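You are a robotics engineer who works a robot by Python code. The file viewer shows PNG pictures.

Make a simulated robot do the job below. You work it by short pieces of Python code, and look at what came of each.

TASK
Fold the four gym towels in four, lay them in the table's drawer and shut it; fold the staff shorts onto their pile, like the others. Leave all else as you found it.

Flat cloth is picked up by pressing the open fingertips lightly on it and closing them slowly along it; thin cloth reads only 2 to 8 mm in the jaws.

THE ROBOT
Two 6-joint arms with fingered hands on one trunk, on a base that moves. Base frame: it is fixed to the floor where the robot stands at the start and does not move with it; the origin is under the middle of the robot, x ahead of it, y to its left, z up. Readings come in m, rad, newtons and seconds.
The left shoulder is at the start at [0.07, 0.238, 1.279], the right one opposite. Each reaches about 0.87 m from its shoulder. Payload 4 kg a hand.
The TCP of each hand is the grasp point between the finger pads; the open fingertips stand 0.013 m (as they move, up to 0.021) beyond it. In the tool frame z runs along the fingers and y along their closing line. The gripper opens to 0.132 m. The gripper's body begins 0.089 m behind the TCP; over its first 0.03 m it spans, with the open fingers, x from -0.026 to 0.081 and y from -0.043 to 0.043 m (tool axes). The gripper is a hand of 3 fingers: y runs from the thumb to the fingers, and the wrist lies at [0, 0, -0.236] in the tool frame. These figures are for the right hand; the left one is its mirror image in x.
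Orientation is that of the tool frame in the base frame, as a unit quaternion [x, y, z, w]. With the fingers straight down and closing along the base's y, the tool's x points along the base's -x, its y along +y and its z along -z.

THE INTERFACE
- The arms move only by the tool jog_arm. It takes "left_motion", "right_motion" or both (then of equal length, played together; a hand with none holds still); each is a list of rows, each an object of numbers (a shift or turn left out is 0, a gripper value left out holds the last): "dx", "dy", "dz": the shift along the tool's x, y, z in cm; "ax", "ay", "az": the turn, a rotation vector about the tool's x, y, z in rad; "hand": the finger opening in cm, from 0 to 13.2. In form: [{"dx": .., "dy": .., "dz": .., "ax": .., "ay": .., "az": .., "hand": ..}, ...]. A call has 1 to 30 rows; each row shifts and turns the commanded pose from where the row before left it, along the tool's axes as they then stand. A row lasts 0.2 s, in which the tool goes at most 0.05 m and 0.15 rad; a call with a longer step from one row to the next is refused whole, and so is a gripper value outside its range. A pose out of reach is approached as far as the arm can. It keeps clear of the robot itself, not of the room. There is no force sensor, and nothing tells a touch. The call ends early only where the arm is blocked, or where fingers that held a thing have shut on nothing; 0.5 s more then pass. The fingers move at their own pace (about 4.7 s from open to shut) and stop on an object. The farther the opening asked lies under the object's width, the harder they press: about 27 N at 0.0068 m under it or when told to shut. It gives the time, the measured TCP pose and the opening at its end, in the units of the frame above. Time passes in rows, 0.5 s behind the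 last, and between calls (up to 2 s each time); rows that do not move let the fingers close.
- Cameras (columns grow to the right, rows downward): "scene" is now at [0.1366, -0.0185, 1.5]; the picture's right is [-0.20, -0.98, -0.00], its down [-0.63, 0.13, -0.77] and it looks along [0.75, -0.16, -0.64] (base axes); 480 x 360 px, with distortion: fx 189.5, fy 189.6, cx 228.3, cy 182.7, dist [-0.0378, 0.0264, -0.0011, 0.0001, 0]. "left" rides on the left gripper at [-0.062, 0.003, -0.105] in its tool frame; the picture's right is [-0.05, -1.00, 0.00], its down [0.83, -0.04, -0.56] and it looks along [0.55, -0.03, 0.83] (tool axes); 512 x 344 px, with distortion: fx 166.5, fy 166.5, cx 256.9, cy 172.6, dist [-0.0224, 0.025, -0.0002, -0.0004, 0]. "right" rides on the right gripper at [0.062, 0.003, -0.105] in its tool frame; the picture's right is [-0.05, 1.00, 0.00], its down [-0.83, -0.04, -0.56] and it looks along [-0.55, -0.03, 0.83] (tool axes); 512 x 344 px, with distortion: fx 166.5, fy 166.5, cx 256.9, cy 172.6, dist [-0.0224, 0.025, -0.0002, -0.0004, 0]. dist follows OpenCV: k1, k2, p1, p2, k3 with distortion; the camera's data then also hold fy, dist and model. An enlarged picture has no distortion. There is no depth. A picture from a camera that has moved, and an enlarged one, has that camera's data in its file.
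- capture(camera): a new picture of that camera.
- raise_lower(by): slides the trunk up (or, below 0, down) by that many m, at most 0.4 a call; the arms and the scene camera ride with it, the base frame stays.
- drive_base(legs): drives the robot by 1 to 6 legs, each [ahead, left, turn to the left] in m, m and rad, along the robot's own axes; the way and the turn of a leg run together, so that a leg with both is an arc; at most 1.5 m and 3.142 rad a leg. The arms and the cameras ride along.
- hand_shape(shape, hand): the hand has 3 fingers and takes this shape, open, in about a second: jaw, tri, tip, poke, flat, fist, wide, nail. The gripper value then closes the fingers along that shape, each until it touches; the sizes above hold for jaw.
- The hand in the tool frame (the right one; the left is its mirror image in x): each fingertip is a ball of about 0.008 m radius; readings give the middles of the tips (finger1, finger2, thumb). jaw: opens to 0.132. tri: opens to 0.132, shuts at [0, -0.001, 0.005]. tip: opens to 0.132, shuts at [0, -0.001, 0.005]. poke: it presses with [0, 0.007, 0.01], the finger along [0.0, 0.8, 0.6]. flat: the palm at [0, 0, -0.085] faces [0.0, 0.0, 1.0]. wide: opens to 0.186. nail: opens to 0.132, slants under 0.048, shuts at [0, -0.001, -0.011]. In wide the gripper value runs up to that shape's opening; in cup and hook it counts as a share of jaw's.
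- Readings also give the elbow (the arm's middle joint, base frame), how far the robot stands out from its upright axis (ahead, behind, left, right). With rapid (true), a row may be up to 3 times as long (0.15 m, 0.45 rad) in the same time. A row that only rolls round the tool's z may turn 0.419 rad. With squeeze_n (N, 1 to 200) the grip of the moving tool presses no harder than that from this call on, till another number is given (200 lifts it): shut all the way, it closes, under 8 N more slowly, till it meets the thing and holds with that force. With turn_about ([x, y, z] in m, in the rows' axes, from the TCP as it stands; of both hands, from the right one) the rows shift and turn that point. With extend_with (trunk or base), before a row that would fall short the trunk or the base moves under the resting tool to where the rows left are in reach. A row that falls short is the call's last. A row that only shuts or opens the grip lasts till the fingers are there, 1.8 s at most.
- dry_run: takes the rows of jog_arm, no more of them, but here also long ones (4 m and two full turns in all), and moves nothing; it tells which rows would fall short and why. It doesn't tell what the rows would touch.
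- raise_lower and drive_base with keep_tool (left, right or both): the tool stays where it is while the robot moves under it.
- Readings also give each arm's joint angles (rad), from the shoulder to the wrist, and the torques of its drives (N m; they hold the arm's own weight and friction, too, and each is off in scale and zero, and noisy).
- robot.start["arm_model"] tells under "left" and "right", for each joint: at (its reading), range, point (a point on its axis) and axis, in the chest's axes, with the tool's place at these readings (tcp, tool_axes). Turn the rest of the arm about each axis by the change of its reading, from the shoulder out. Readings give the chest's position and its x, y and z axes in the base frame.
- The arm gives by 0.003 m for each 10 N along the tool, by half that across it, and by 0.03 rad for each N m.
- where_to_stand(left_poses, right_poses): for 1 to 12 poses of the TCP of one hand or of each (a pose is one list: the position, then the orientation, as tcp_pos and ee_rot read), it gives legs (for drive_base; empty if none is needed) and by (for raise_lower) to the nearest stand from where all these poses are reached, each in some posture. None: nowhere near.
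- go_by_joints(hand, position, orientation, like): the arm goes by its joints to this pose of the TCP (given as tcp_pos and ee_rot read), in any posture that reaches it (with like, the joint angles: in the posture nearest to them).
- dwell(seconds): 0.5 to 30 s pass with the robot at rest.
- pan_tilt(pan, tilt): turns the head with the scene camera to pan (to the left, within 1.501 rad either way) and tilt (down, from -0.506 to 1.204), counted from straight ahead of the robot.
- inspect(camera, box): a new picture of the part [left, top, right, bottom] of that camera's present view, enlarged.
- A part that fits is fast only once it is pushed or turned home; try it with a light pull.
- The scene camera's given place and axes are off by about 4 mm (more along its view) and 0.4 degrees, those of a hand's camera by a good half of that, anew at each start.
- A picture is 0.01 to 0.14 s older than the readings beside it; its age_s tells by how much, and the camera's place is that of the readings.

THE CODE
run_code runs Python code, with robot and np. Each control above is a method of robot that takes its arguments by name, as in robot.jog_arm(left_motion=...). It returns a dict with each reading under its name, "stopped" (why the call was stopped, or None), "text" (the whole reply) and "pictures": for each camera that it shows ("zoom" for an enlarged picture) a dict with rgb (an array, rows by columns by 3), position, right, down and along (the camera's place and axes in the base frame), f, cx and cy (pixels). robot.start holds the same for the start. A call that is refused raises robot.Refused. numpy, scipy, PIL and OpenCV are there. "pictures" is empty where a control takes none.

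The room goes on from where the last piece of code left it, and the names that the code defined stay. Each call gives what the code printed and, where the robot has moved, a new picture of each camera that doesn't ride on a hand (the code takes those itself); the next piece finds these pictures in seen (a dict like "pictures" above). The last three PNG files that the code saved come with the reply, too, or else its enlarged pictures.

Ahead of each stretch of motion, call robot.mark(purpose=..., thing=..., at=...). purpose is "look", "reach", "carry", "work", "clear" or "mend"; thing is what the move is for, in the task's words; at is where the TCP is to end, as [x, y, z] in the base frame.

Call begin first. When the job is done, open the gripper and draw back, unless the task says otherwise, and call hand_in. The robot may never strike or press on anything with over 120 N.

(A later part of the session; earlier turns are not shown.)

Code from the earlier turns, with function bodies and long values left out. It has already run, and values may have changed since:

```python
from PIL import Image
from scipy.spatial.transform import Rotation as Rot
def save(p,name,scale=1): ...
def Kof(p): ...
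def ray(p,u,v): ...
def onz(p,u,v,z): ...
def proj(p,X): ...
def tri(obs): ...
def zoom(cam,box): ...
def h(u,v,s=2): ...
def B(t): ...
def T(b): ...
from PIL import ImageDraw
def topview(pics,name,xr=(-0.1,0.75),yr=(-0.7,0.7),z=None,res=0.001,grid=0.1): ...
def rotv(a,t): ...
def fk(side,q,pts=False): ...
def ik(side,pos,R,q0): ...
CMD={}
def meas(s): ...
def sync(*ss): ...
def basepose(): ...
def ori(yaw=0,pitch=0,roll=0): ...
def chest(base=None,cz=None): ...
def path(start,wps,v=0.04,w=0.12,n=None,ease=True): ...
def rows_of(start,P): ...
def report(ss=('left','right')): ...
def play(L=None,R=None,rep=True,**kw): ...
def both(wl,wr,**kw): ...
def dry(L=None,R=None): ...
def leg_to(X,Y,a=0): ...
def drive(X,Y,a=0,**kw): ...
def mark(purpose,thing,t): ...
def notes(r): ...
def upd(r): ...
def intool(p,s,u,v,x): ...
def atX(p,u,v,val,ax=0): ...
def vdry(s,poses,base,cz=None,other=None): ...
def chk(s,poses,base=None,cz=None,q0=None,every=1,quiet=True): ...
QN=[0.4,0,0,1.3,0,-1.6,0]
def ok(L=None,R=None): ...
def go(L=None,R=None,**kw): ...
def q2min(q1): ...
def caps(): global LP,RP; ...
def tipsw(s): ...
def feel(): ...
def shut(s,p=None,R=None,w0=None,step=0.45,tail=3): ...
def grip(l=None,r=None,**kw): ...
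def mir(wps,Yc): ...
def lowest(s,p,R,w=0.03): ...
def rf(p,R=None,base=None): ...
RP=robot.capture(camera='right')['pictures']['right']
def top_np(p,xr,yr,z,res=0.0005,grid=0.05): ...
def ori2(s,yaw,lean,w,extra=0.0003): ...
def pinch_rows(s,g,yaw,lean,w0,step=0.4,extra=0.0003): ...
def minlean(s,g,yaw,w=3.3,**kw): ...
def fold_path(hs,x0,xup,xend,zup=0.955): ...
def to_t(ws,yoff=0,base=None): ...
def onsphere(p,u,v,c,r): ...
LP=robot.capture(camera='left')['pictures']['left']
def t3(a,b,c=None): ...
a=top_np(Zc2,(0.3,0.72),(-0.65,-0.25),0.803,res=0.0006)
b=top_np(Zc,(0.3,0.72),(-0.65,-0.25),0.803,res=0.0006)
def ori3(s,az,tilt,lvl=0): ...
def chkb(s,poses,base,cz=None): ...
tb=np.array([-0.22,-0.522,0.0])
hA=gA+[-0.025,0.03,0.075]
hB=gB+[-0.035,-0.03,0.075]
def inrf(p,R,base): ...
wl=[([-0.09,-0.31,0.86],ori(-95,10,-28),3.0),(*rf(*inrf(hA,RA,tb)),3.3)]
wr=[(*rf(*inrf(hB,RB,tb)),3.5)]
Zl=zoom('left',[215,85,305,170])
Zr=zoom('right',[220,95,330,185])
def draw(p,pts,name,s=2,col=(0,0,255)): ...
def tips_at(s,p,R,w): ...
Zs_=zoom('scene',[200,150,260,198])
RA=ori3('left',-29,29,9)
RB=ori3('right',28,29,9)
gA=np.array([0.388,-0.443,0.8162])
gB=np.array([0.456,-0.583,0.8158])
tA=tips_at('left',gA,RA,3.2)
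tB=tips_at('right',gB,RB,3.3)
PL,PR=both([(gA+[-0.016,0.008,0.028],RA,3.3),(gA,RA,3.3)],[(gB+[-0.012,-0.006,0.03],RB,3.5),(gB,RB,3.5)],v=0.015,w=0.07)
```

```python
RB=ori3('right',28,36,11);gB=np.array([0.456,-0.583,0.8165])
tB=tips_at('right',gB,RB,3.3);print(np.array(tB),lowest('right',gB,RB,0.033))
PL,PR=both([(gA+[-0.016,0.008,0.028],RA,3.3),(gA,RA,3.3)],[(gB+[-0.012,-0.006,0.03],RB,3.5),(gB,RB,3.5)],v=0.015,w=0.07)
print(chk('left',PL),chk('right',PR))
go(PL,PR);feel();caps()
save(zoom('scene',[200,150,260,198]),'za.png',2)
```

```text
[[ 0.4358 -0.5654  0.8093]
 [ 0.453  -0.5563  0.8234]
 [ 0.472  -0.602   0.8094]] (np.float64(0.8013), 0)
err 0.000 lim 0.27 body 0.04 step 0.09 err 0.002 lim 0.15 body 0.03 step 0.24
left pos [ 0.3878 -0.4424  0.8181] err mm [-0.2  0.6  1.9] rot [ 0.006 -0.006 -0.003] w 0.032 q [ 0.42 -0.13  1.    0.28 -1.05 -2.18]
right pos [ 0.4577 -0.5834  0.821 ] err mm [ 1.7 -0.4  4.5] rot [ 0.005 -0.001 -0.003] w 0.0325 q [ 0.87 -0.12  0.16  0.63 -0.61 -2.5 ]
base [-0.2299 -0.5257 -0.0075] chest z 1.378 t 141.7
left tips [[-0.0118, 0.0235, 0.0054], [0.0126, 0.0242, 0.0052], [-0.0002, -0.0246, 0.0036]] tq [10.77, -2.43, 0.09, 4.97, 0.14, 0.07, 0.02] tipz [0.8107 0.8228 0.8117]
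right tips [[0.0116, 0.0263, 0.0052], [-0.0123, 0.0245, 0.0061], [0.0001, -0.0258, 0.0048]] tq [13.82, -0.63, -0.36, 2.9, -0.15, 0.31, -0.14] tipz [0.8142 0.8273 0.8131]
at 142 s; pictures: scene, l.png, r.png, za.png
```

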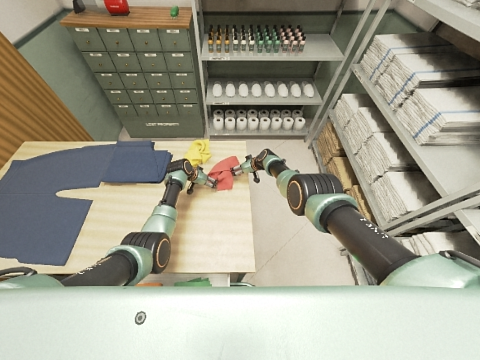

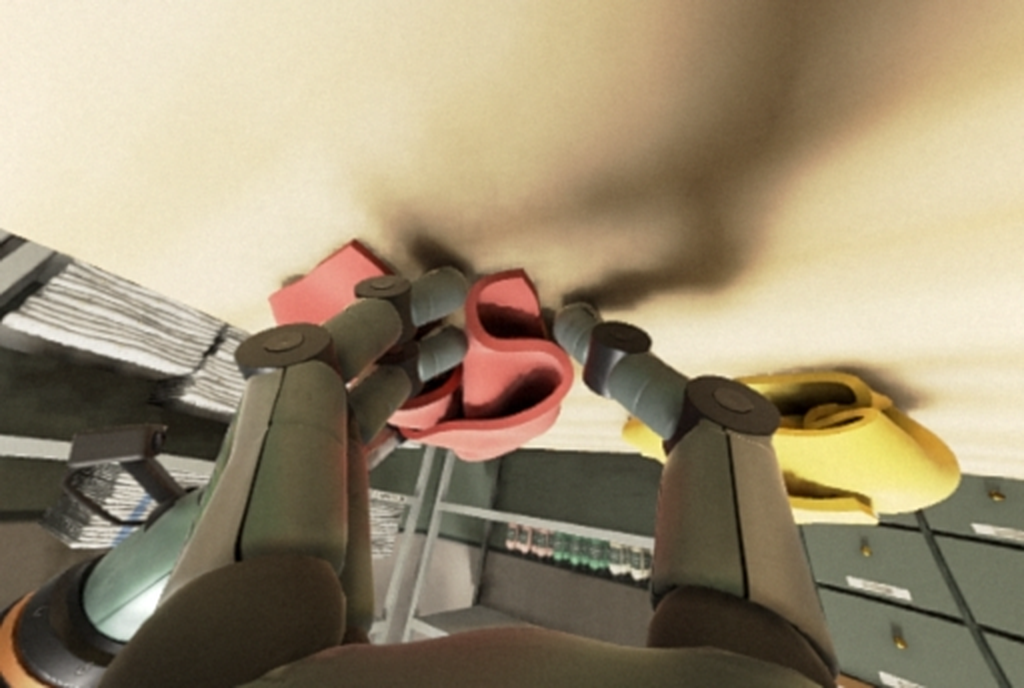

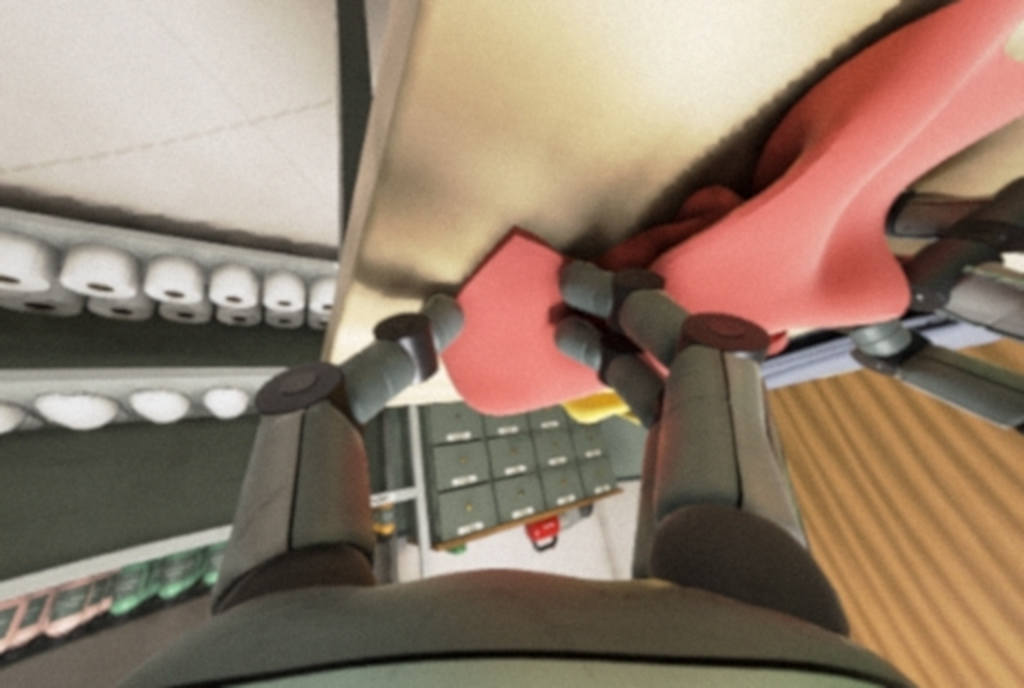

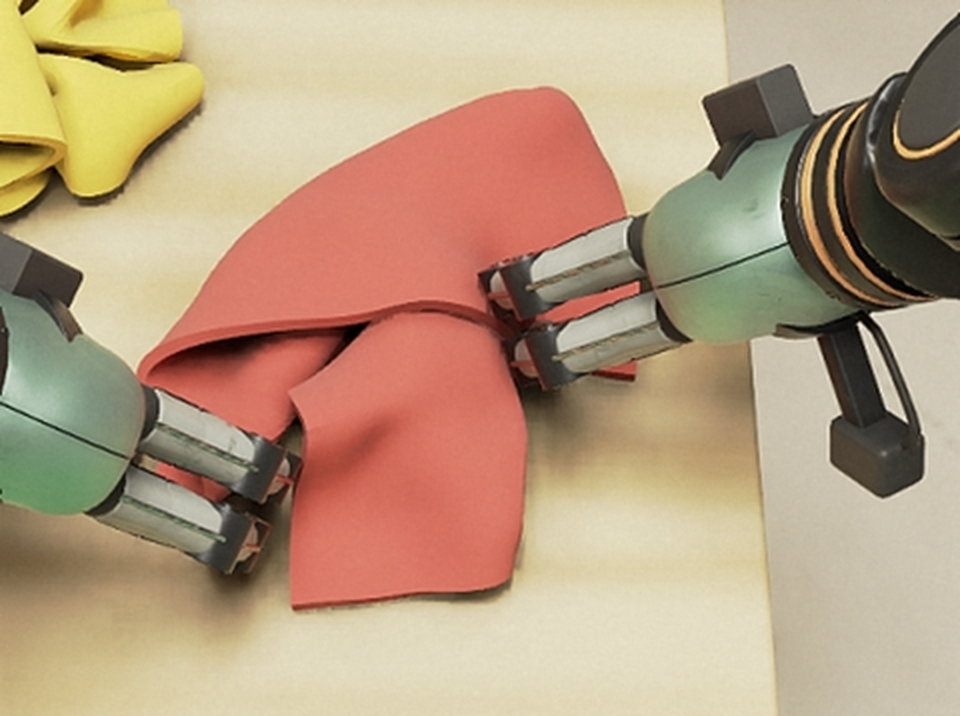

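```python
mark('work','red gym towel',gA)
PL=shut('left',step=0.4,tail=4);PR=shut('right',step=0.4,tail=4)
play(PL,PR);feel();caps()
save(zoom('scene',[200,150,260,198]),'za.png',2)
```

```text
left pos [ 0.3877 -0.4426  0.8174] err mm [-0.3  0.4  1.2] rot [ 0.    -0.001 -0.001] w 0.007 q [ 0.42 -0.13  1.    0.29 -1.05 -2.18]
right pos [ 0.457  -0.5829  0.8192] err mm [1.  0.1 2.7] rot [ 0.001 -0.001 -0.003] w 0.0107 q [ 0.87 -0.12  0.16  0.62 -0.62 -2.49]
base [-0.2299 -0.5257 -0.0075] chest z 1.378 t 145.4
left tips [[-0.0122, 0.0067, 0.0031], [0.0122, 0.0088, 0.0029], [-0.0005, -0.007, 0.0009]] tq [10.8, -1.86, 0.16, 5.22, 0.12, 0.13, -0.02] tipz [0.8097 0.822  0.8154]
right tips [[0.013, 0.0088, 0.0026], [-0.0122, 0.0104, 0.0038], [-0.0008, -0.008, 0.0008]] tq [14.59, -0.92, -0.36, 3.76, -0.09, 0.29, -0.05] tipz [0.8108 0.825  0.8178]
at 145 s; pictures: scene, l.png, r.png, za.png
```

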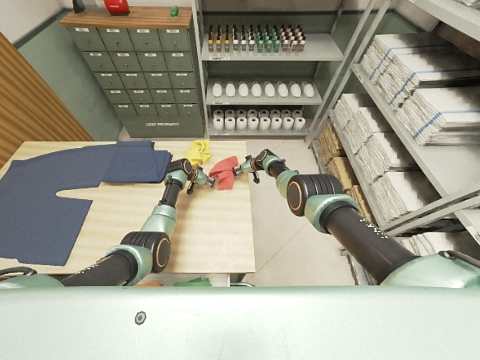

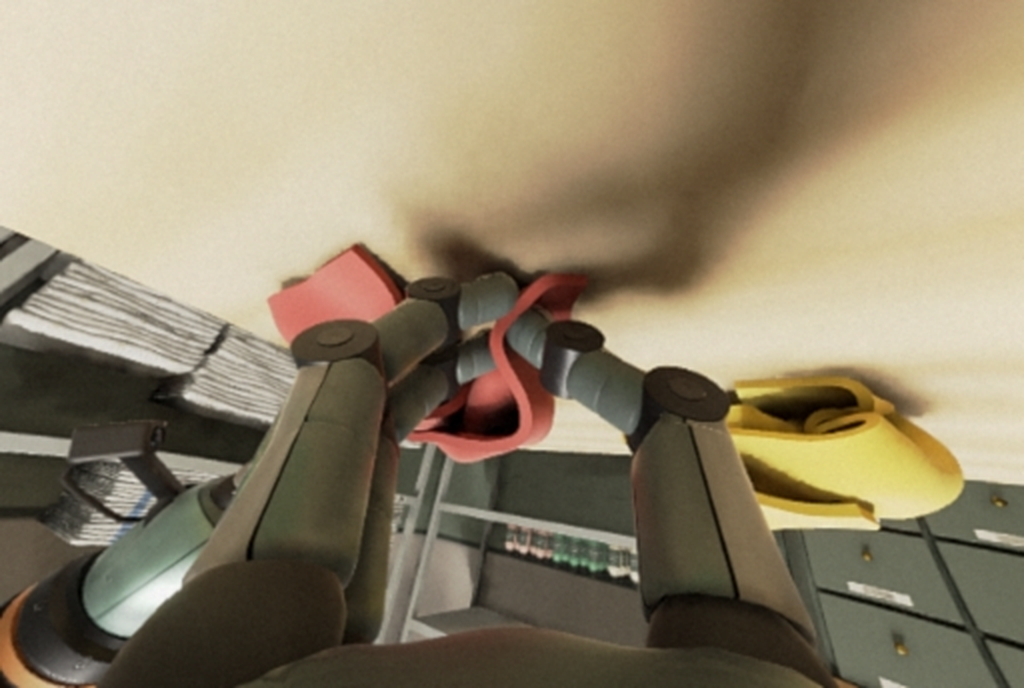

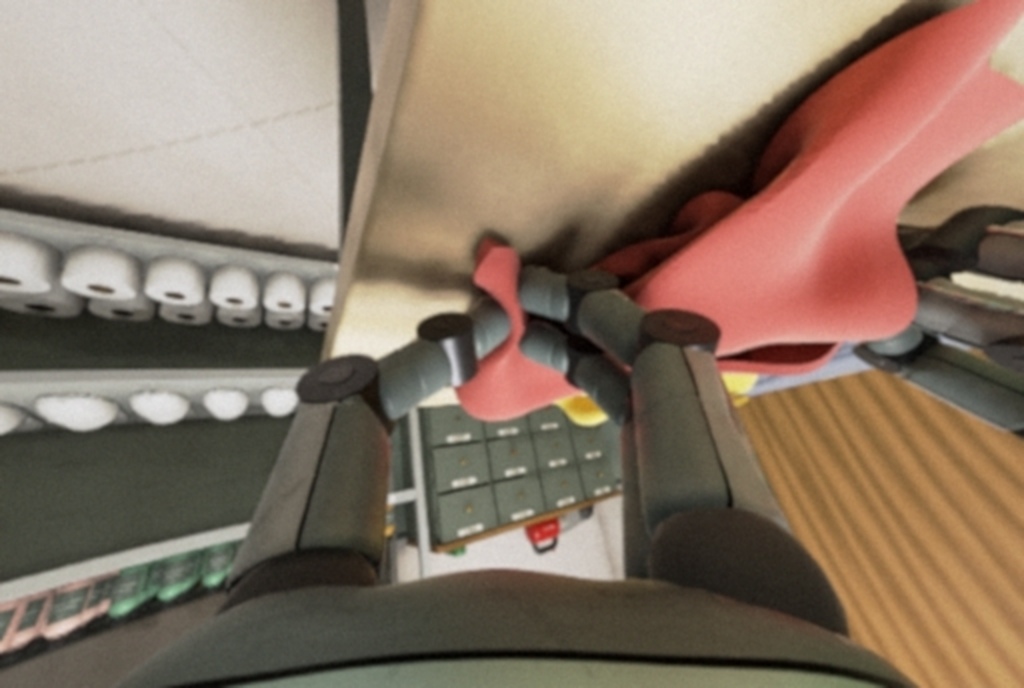

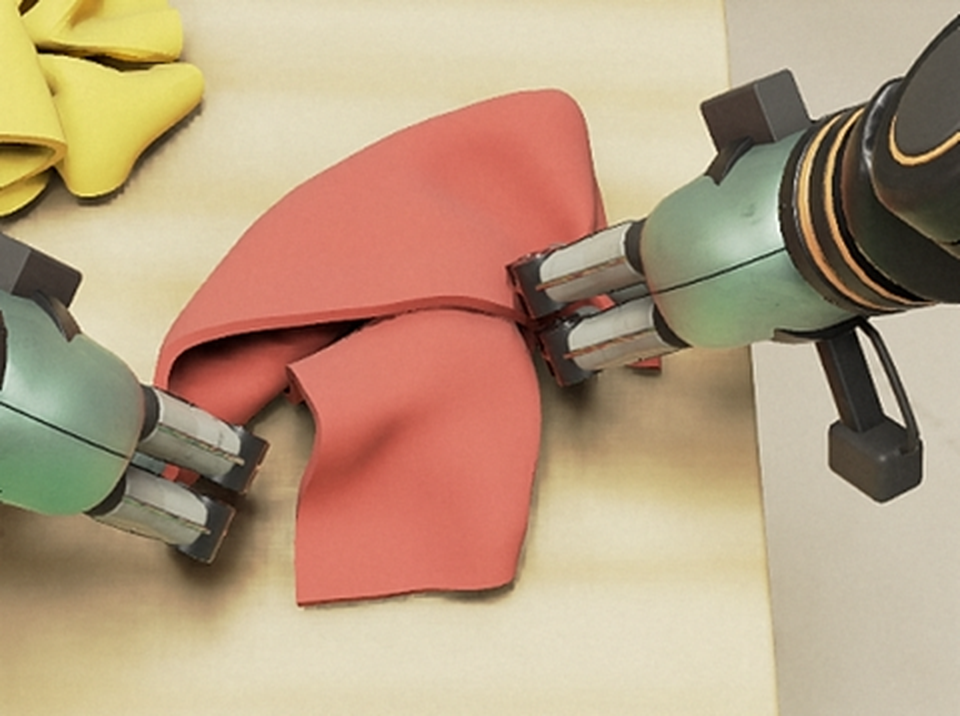

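```python
mark('work','red gym towel',[0.385,-0.42,1.12])
wl=[([0.385,-0.435,0.88],ori3('left',-33,31,9)),([0.385,-0.425,1.0],ori3('left',-42,38,6)),([0.385,-0.422,1.12],ori3('left',-45,45,3))]
wr=[([0.44,-0.595,0.885],ori3('right',31,36,10)),([0.40,-0.625,1.0],ori3('right',42,40,6)),([0.385,-0.632,1.12],ori3('right',45,45,3))]
PL,PR=both(wl,wr,v=0.025)
print(len(PL),chk('left',PL),chk('right',PR))
go(PL,PR);caps()
save(zoom('scene',[165,85,295,195]),'za.png',2)
```

```text
16 err 0.000 lim 0.27 body 0.06 step 0.09 err 0.158 lim 0.00 body 0.19 step 0.07
left pos [ 0.3846 -0.4232  1.1208] err mm [-0.4 -1.2  0.8] rot [ 0.003 -0.     0.002] w 0.0005 q [ 0.47 -0.03  1.82  0.54 -1.68 -2.14]
right pos [ 0.384  -0.6319  1.1231] err mm [-1.   0.1  3.1] rot [ 0.002 -0.003  0.   ] w 0.0103 q [ 0.47 -0.02  1.82  0.55 -1.68 -2.14]
base [-0.2299 -0.5257 -0.0075] chest z 1.3788 t 149.1
at 150 s; pictures: scene, l.png, r.png, za.png
```

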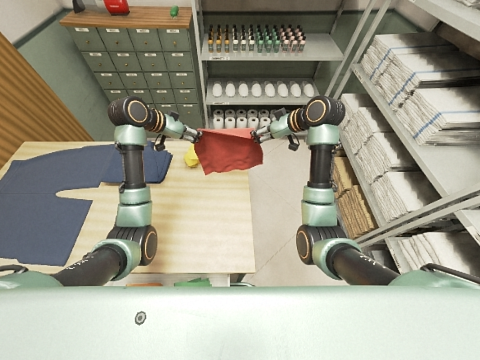

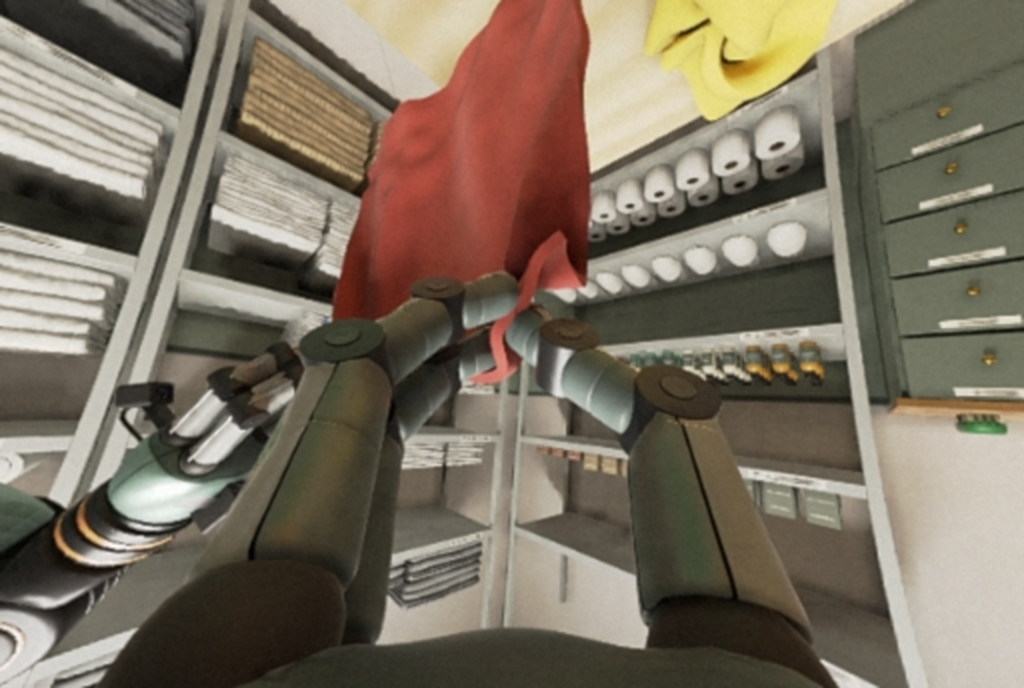

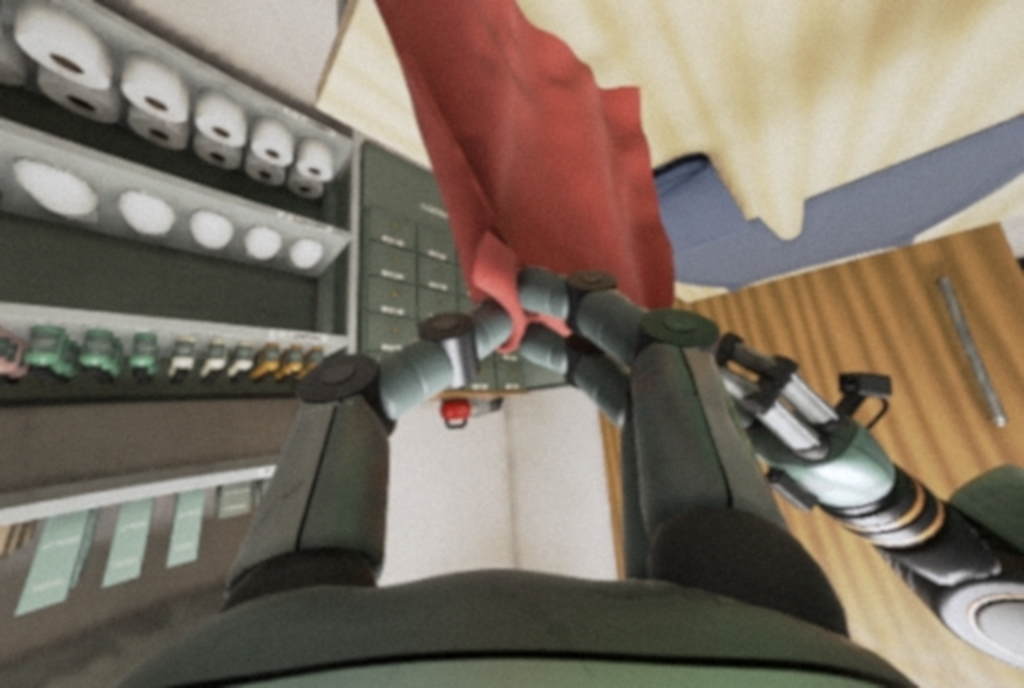

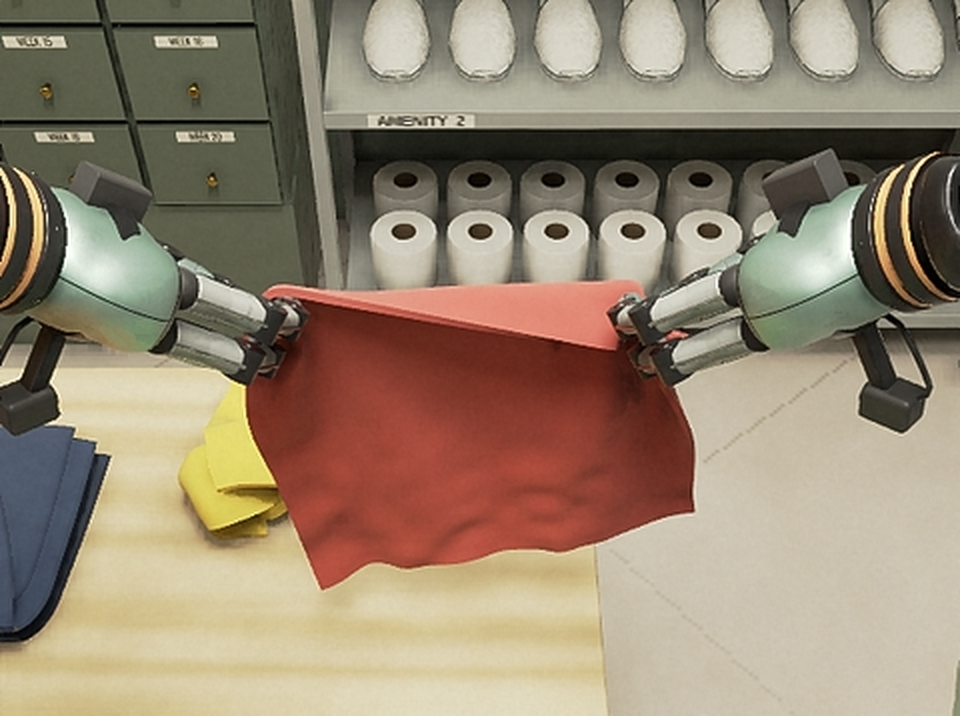

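```python
Zx=zoom('scene',[165,85,295,195])
X,e=tri([(Zx,*h(322,588)),(RP,*h(639,88))]);print(T(X),e)
X,e=tri([(Zx,*h(693,512)),(LP,*h(400,102))]);print(T(X),e)
tb=np.array([-0.40,-0.465,0.0])
print(chkb('left',[meas('left')],tb),chkb('right',[meas('right')],tb))
mark('carry','red gym towel',meas('left')[0])
r=drive(*tb,keep_tool='both');report()
save(zoom('scene',[185,70,315,180]),'za.png',2)
```

```text
[ 0.3933 -0.4242  0.8564] [0.0044, 0.0044]
[ 0.4392 -0.6798  0.8401] [0.0344, 0.0344]
err 0.000 lim 0.28 body 0.23 step 0.00 err 0.000 lim 0.50 body 0.45 step 0.00
base [-0.3996 -0.4656  0.0035]
left pos [ 0.3868 -0.4245  1.1207] err mm [0. 0. 0.] rot [0. 0. 0.] w 0.0005 q [ 1.04 -0.13  0.77  0.48 -1.24 -2.31]
right pos [ 0.3851 -0.6333  1.1223] err mm [0. 0. 0.] rot [0. 0. 0.] w 0.0103 q [ 1.02  0.1   0.82  0.68 -1.34 -2.44]
base [-0.3996 -0.4656  0.0035] chest z 1.3787 t 156.9
at 157 s; pictures: scene, za.png
```

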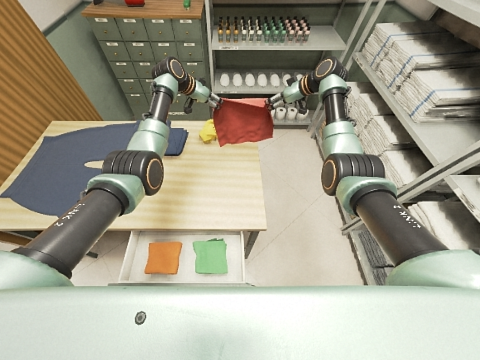

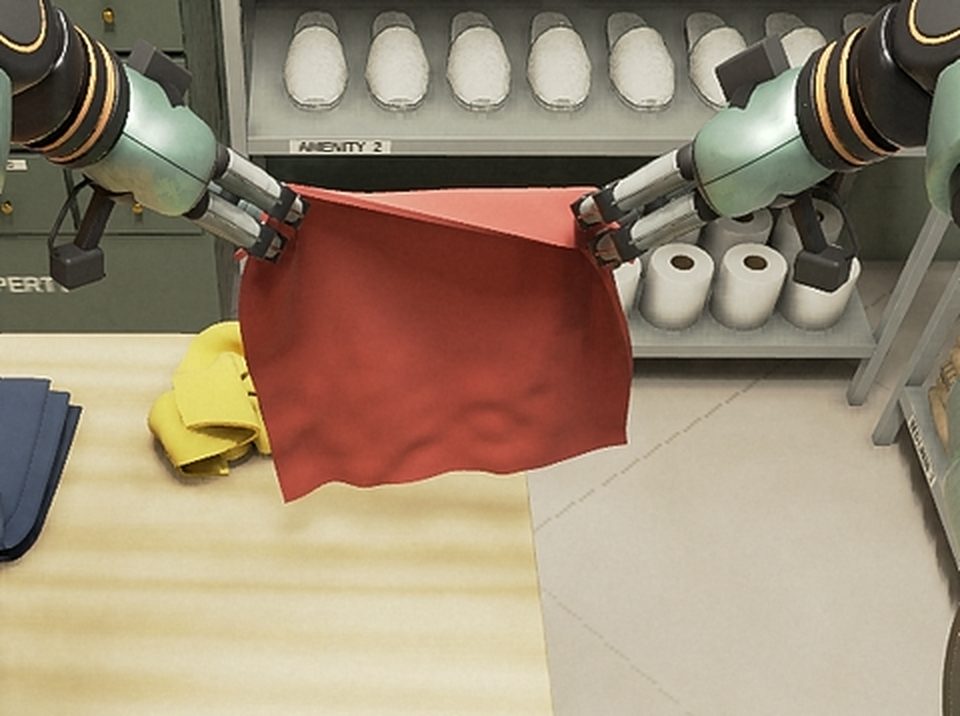

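```python
Yc=-0.456;hs=0.104
wr=[([0.385,Yc-hs-0.01,1.105],ori3('right',45,45,3)),([0.35,Yc-hs,1.07],ori3('right',45,44,3)),([0.29,Yc-hs,1.035],ori3('right',45,42,3)),([0.20,Yc-hs,0.955],ori3('right',45,39,3)),([0.11,Yc-hs,0.872],ori3('right',45,36,3)),([0.065,Yc-hs,0.835],ori3('right',45,34,3)),([0.048,Yc-hs,0.826],ori3('right',45,33,3))]
wl=mir(wr,Yc);wl[0][0][1]=Yc+hs-0.01
PL,PR=both(wl,wr,v=0.02)
print(len(PL),chk('left',PL),chk('right',PR),lowest('right',PR[-1][0],PR[-1][1],0.01))
mark('work','red gym towel',PR[-1][0])
go(PL,PR);caps()
Za=zoom('scene',[175,150,285,235]);save(Za,'za.png',2)
```

```text
30 err 0.000 lim 0.28 body 0.08 step 0.11 err 0.000 lim 0.26 body 0.02 step 0.11 (np.float64(0.8078), 0)
left pos [ 0.0468 -0.352   0.826 ] err mm [-1.2 -0.   0. ] rot [-0.003  0.001  0.002] w 0.0 q [-0.16 -0.08  1.72  0.39 -1.21 -2.48]
right pos [ 0.0462 -0.5588  0.8268] err mm [-1.8  1.2  0.8] rot [ 0.003 -0.006 -0.001] w 0.0103 q [-0.17 -0.14  1.72  0.34 -1.2  -2.49]
base [-0.3995 -0.4656  0.0035] chest z 1.3787 t 163.6
at 164 s; pictures: scene, l.png, r.png, za.png
```

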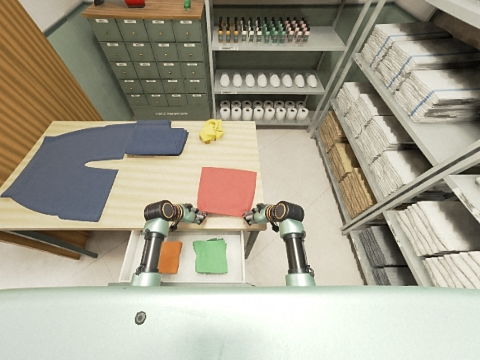

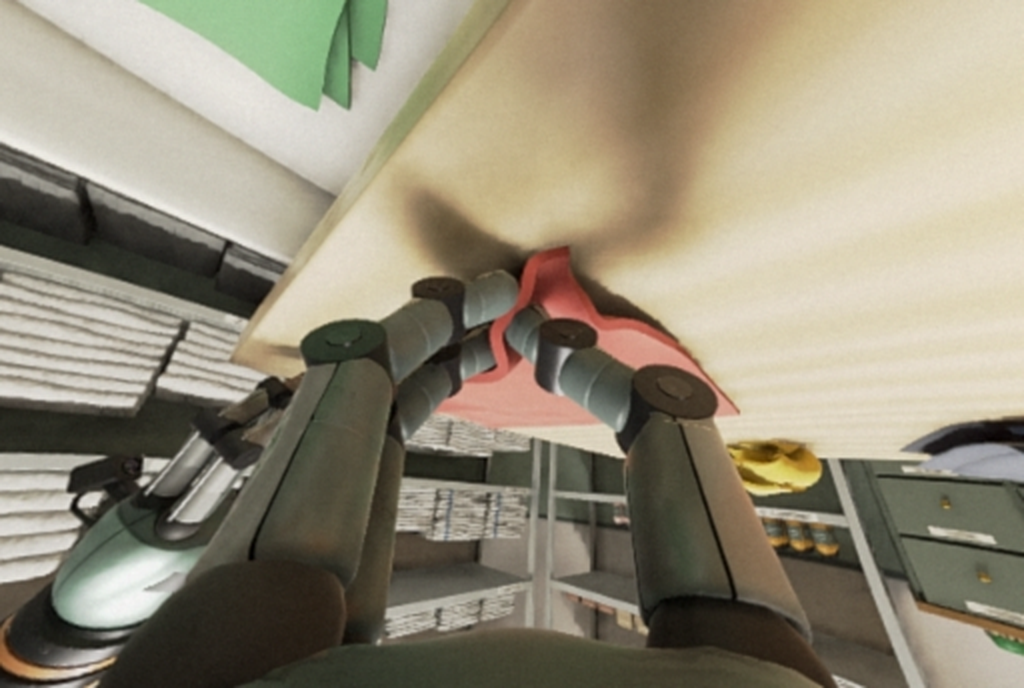

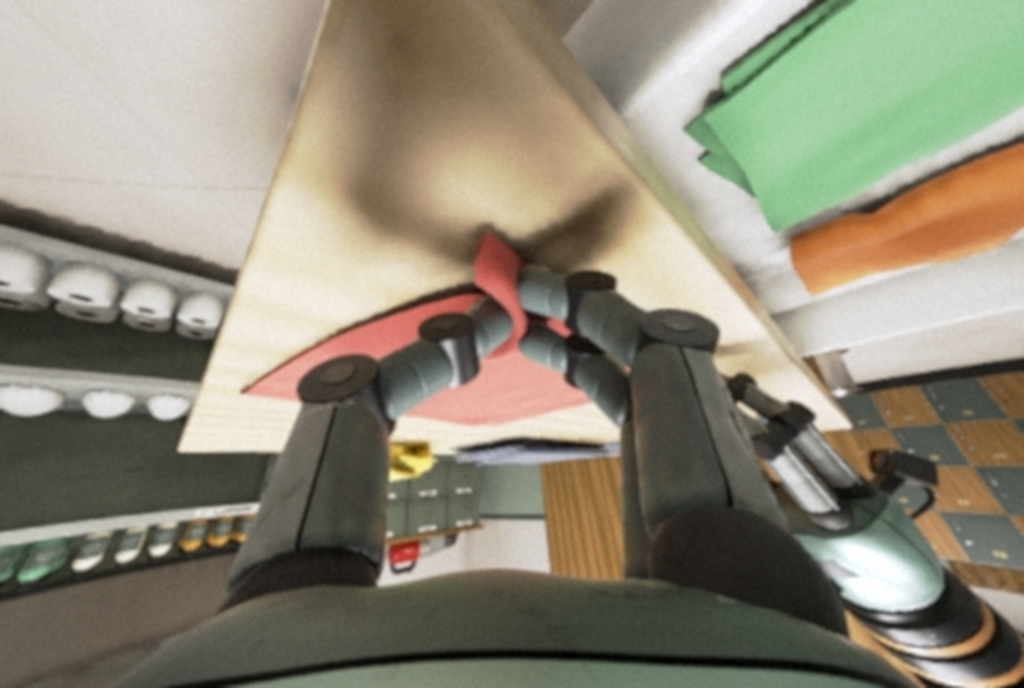

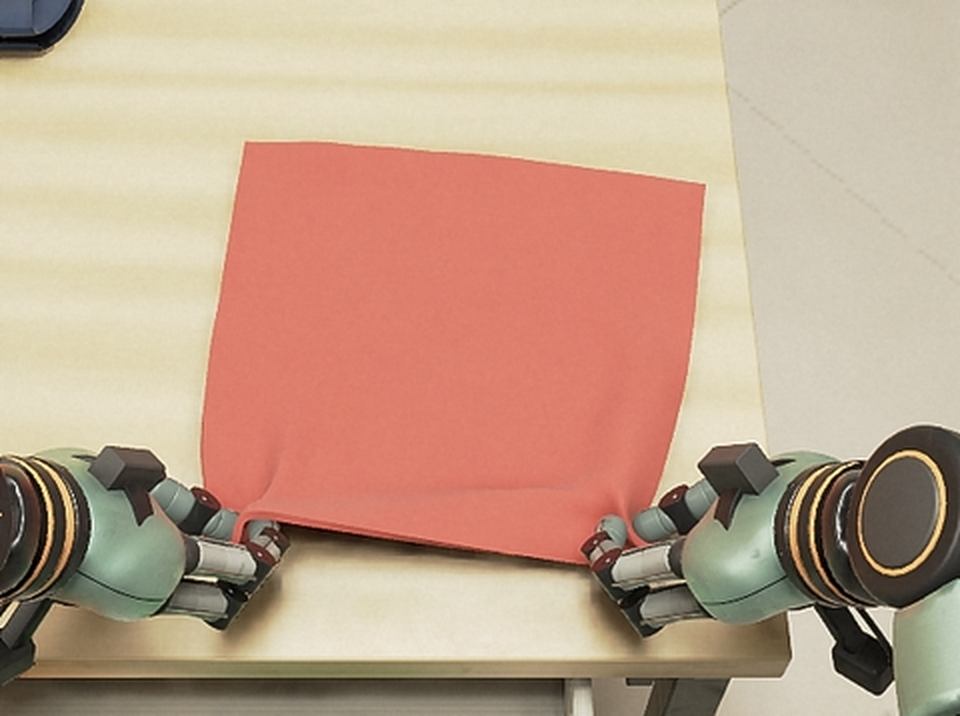

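```python
mark('clear','red gym towel',[0.02,-0.59,0.88])
grip(3.3,3.3)
wl=[([0.018,-0.334,0.829],ori3('left',-45,33,3)),([0.012,-0.32,0.875],ori(-115,17,-22))]
wr=[([0.03,-0.575,0.842],ori3('right',45,33,3)),([0.015,-0.60,0.875],ori(115,17,22))]
PL,PR=both(wl,wr,v=0.018)
print(len(PL),chk('left',PL),chk('right',PR))
go(PL,PR)
Za=zoom('scene',[175,150,285,235]);save(Za,'za.png',2)
_=topview([Za],'t1.png',xr=(-0.02,0.38),yr=(-0.68,-0.24),z=0.804,res=0.0005,grid=0.05)
```

```text
6 err 0.000 lim 0.33 body 0.09 step 0.14 err 0.000 lim 0.27 body 0.03 step 0.12
left pos [ 0.0103 -0.3195  0.8761] err mm [-1.7  0.5  1.1] rot [0.001 0.    0.003] w 0.0343 q [-0.22 -0.02  1.97  0.37 -1.46 -2.06]
right pos [ 0.0137 -0.599   0.8758] err mm [-1.3  1.   0.8] rot [0.003 0.001 0.001] w 0.032 q [-0.22 -0.06  1.96  0.33 -1.47 -2.07]
base [-0.3995 -0.4656  0.0035] chest z 1.3787 t 166.5
at 166 s; pictures: scene, za.png, t1.png
```

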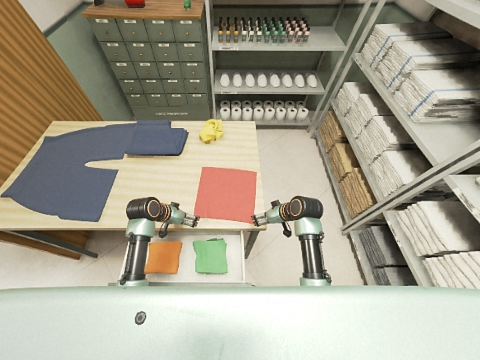

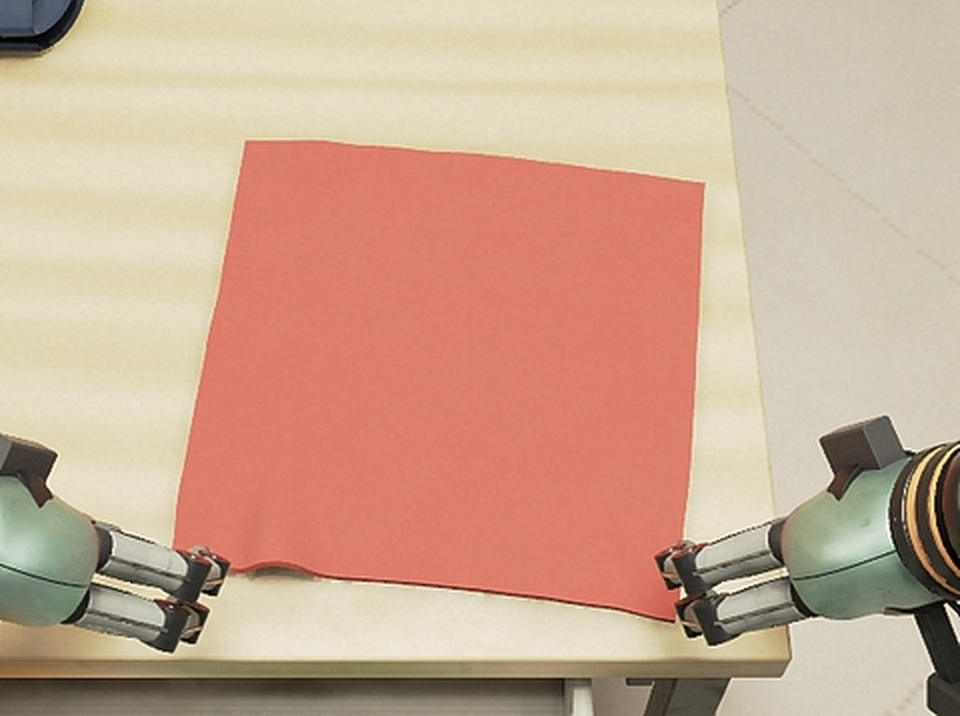

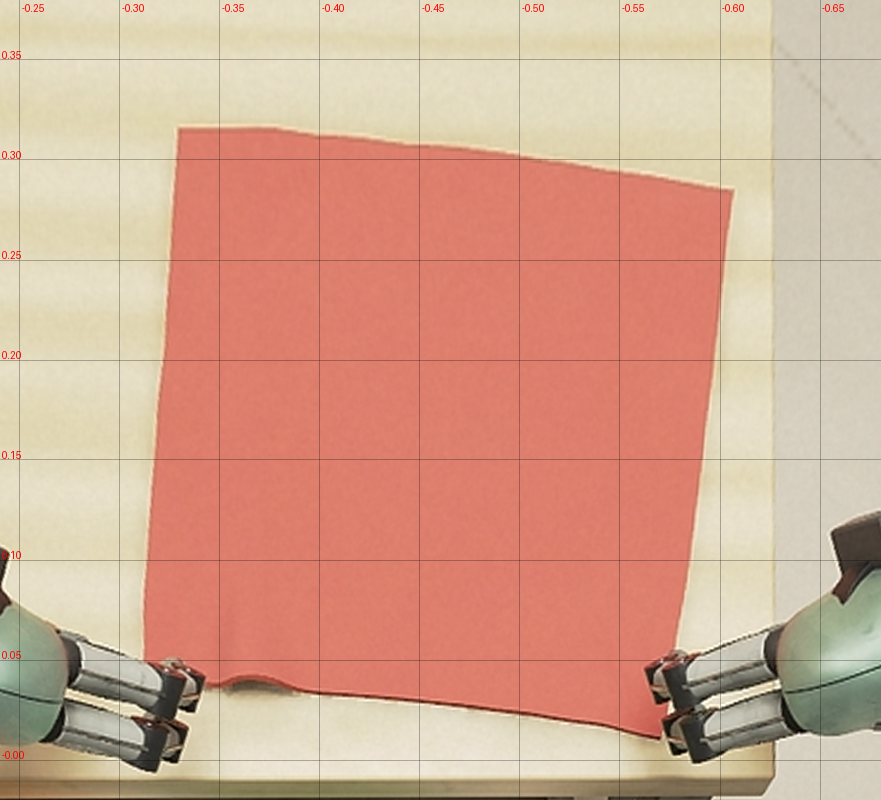

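```python
gl=np.array([0.173,-0.348,0.8125]);gr=np.array([0.148,-0.577,0.8125])
ll,lr=minlean('left',gl,-6,q0=QN),minlean('right',gr,-6,q0=QN);print(ll,lr)
mark('reach','red gym towel',gr)
PL,PR=both([(gl+[-0.005,0.008,0.035],ori2('left',-6,ll+2,3.3),3.3)],[(gr+[-0.005,-0.008,0.035],ori2('right',-6,lr+2,3.3),3.3)],w=0.125)
print(len(PL),chk('left',PL),chk('right',PR))
go(PL,PR)
LP=robot.capture(camera='left')['pictures']['left'];RP=robot.capture(camera='right')['pictures']['right']
a=top_np(LP,(-0.02,0.38),(-0.47,-0.24),0.808);b=top_np(RP,(-0.02,0.38),(-0.68,-0.45),0.803)
Image.fromarray(np.concatenate([a,b],1)).save('t3.png')
```

```text
1 15
21 err 0.000 lim 0.17 body -0.07 step 0.12 err 0.000 lim 0.26 body 0.02 step 0.12
DRY: left hand would fall short: row 9, 10, 11, 12, 13, 14, 15, 16, 17, 18, 19, 20 (row 9: the arm would meet the robot's body; short by 0.009 m and 0.105 rad; another posture of the arm reaches the last pose; with extend_with the robot looks for a place from which the rows are in reach)
Traceback (most recent call last):
  File "code66", line 6, in <module>
    go(PL,PR)
    ~~^^^^^^^
  File "code20", line 13, in go
    if not ok(L,R): raise RuntimeError('dry run failed')
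                    ^^^^^^^^^^^^^^^^^^^^^^^^^^^^^^^^^^^^
RuntimeError: dry run failed
at 166 s; pictures: scene
```

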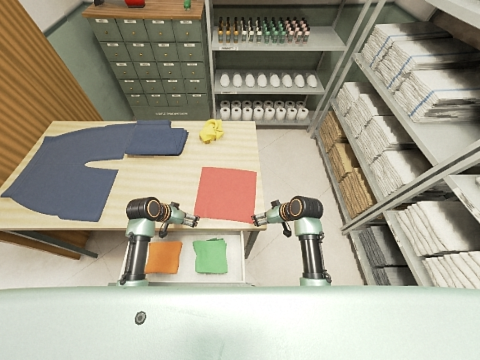

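```python
drive(-0.419,-0.4025,-0.10)
ll,lr=minlean('left',gl,-6,q0=QN),minlean('right',gr,-6,q0=QN);print(ll,lr)
hl=gl+[0.0,0.012,0.035];hr=gr+[-0.002,-0.012,0.035]
ml=(CMD['left'][0]*0.35+hl*0.65)+[0,0.012,0];mr=(CMD['right'][0]*0.35+hr*0.65)+[0,-0.012,0]
PL,PR=both([(ml,ori(-50,7,-14),3.3),(hl,ori2('left',-6,ll+4,3.3),3.3)],[(mr,ori(38,7,14),3.3),(hr,ori2('right',-6,lr+4,3.3),3.3)],w=0.125)
print(len(PL),chk('left',PL),chk('right',PR))
go(PL,PR)
LP=robot.capture(camera='left')['pictures']['left'];RP=robot.capture(camera='right')['pictures']['right']
a=top_np(LP,(-0.02,0.38),(-0.47,-0.24),0.808);b=top_np(RP,(-0.02,0.38),(-0.68,-0.45),0.803)
Image.fromarray(np.concatenate([a,b],1)).save('t3.png')
```

```text
base [-0.4192 -0.4066 -0.0945]
0 0
21 err 0.000 lim 0.21 body 0.02 step 0.13 err 0.000 lim 0.23 body 0.04 step 0.13
left pos [ 0.1734 -0.3372  0.8471] err mm [ 0.4 -1.2 -0.4] rot [ 0.004 -0.     0.003] w 0.0343 q [ 0.54 -0.19  0.99 -0.1  -1.49  0.1 ]
right pos [ 0.1465 -0.5906  0.8465] err mm [ 0.5 -1.6 -1. ] rot [ 0.007  0.004 -0.002] w 0.032 q [ 0.53 -0.17  1.01 -0.08 -1.5   0.09]
base [-0.4192 -0.4068 -0.0945] chest z 1.3787 t 173.2
at 173 s; pictures: scene, t3.png
```

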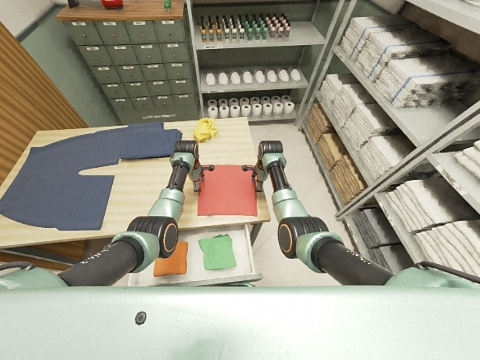

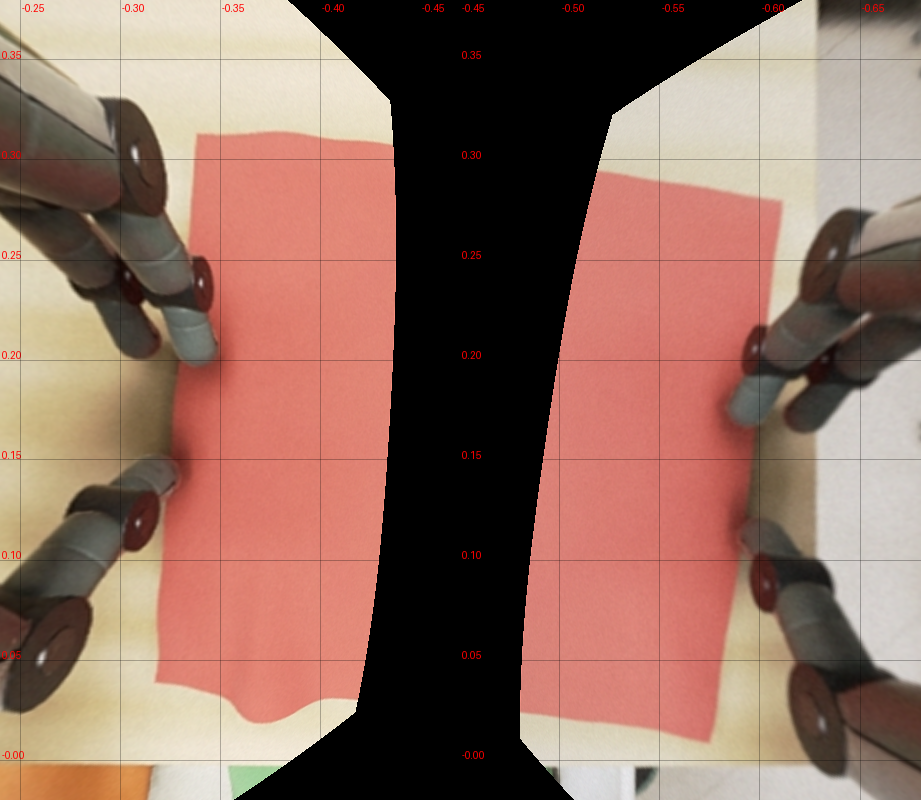

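```python
gl=np.array([0.177,-0.348,0.8125]);gr=np.array([0.149,-0.573,0.8125])
ll,lr=minlean('left',gl,-6),minlean('right',gr,-6);print(ll,lr)
mark('work','red gym towel',gr)
PL,PR=both([(gl+[0,0,0.012],ori2('left',-6,ll,3.3)),(gl,ori2('left',-6,ll,3.3))],[(gr+[0,0,0.012],ori2('right',-6,lr,3.3)),(gr,ori2('right',-6,lr,3.3))],n=6)
PL+=pinch_rows('left',gl,-6,ll,3.3);PR+=pinch_rows('right',gr,-6,lr,3.3)
go(PL,PR);feel();caps()
save(zoom('scene',[185,155,275,228]),'za.png',2)
```

```text
0 0
left pos [ 0.178  -0.3486  0.815 ] err mm [ 1.  -0.6  2.5] rot [0.    0.002 0.004] w 0.0105 q [ 0.62 -0.22  0.74 -0.19 -1.33  0.17]
right pos [ 0.1509 -0.5742  0.8146] err mm [ 1.9 -1.2  2.1] rot [ 0.005 -0.005 -0.   ] w 0.01 q [ 0.59 -0.22  0.8  -0.19 -1.34  0.16]
base [-0.4192 -0.4068 -0.0945] chest z 1.3788 t 177.4
left tips [[-0.0119, 0.0086, 0.0029], [0.0121, 0.0086, 0.0028], [-0.0001, -0.0082, 0.001]] tq [11.64, -3.56, -0.06, 4.07, 0.15, -0.14, -0.06] tipz [0.8125 0.8126 0.8136]
right tips [[0.0123, 0.0091, 0.0027], [-0.0106, 0.0085, 0.0031], [-0.0005, -0.0069, 0.0013]] tq [11.19, -2.81, -0.34, 3.36, 0.27, 0.0, 0.05] tipz [0.8124 0.8119 0.8129]
at 177 s; pictures: scene, l.png, r.png, za.png
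```

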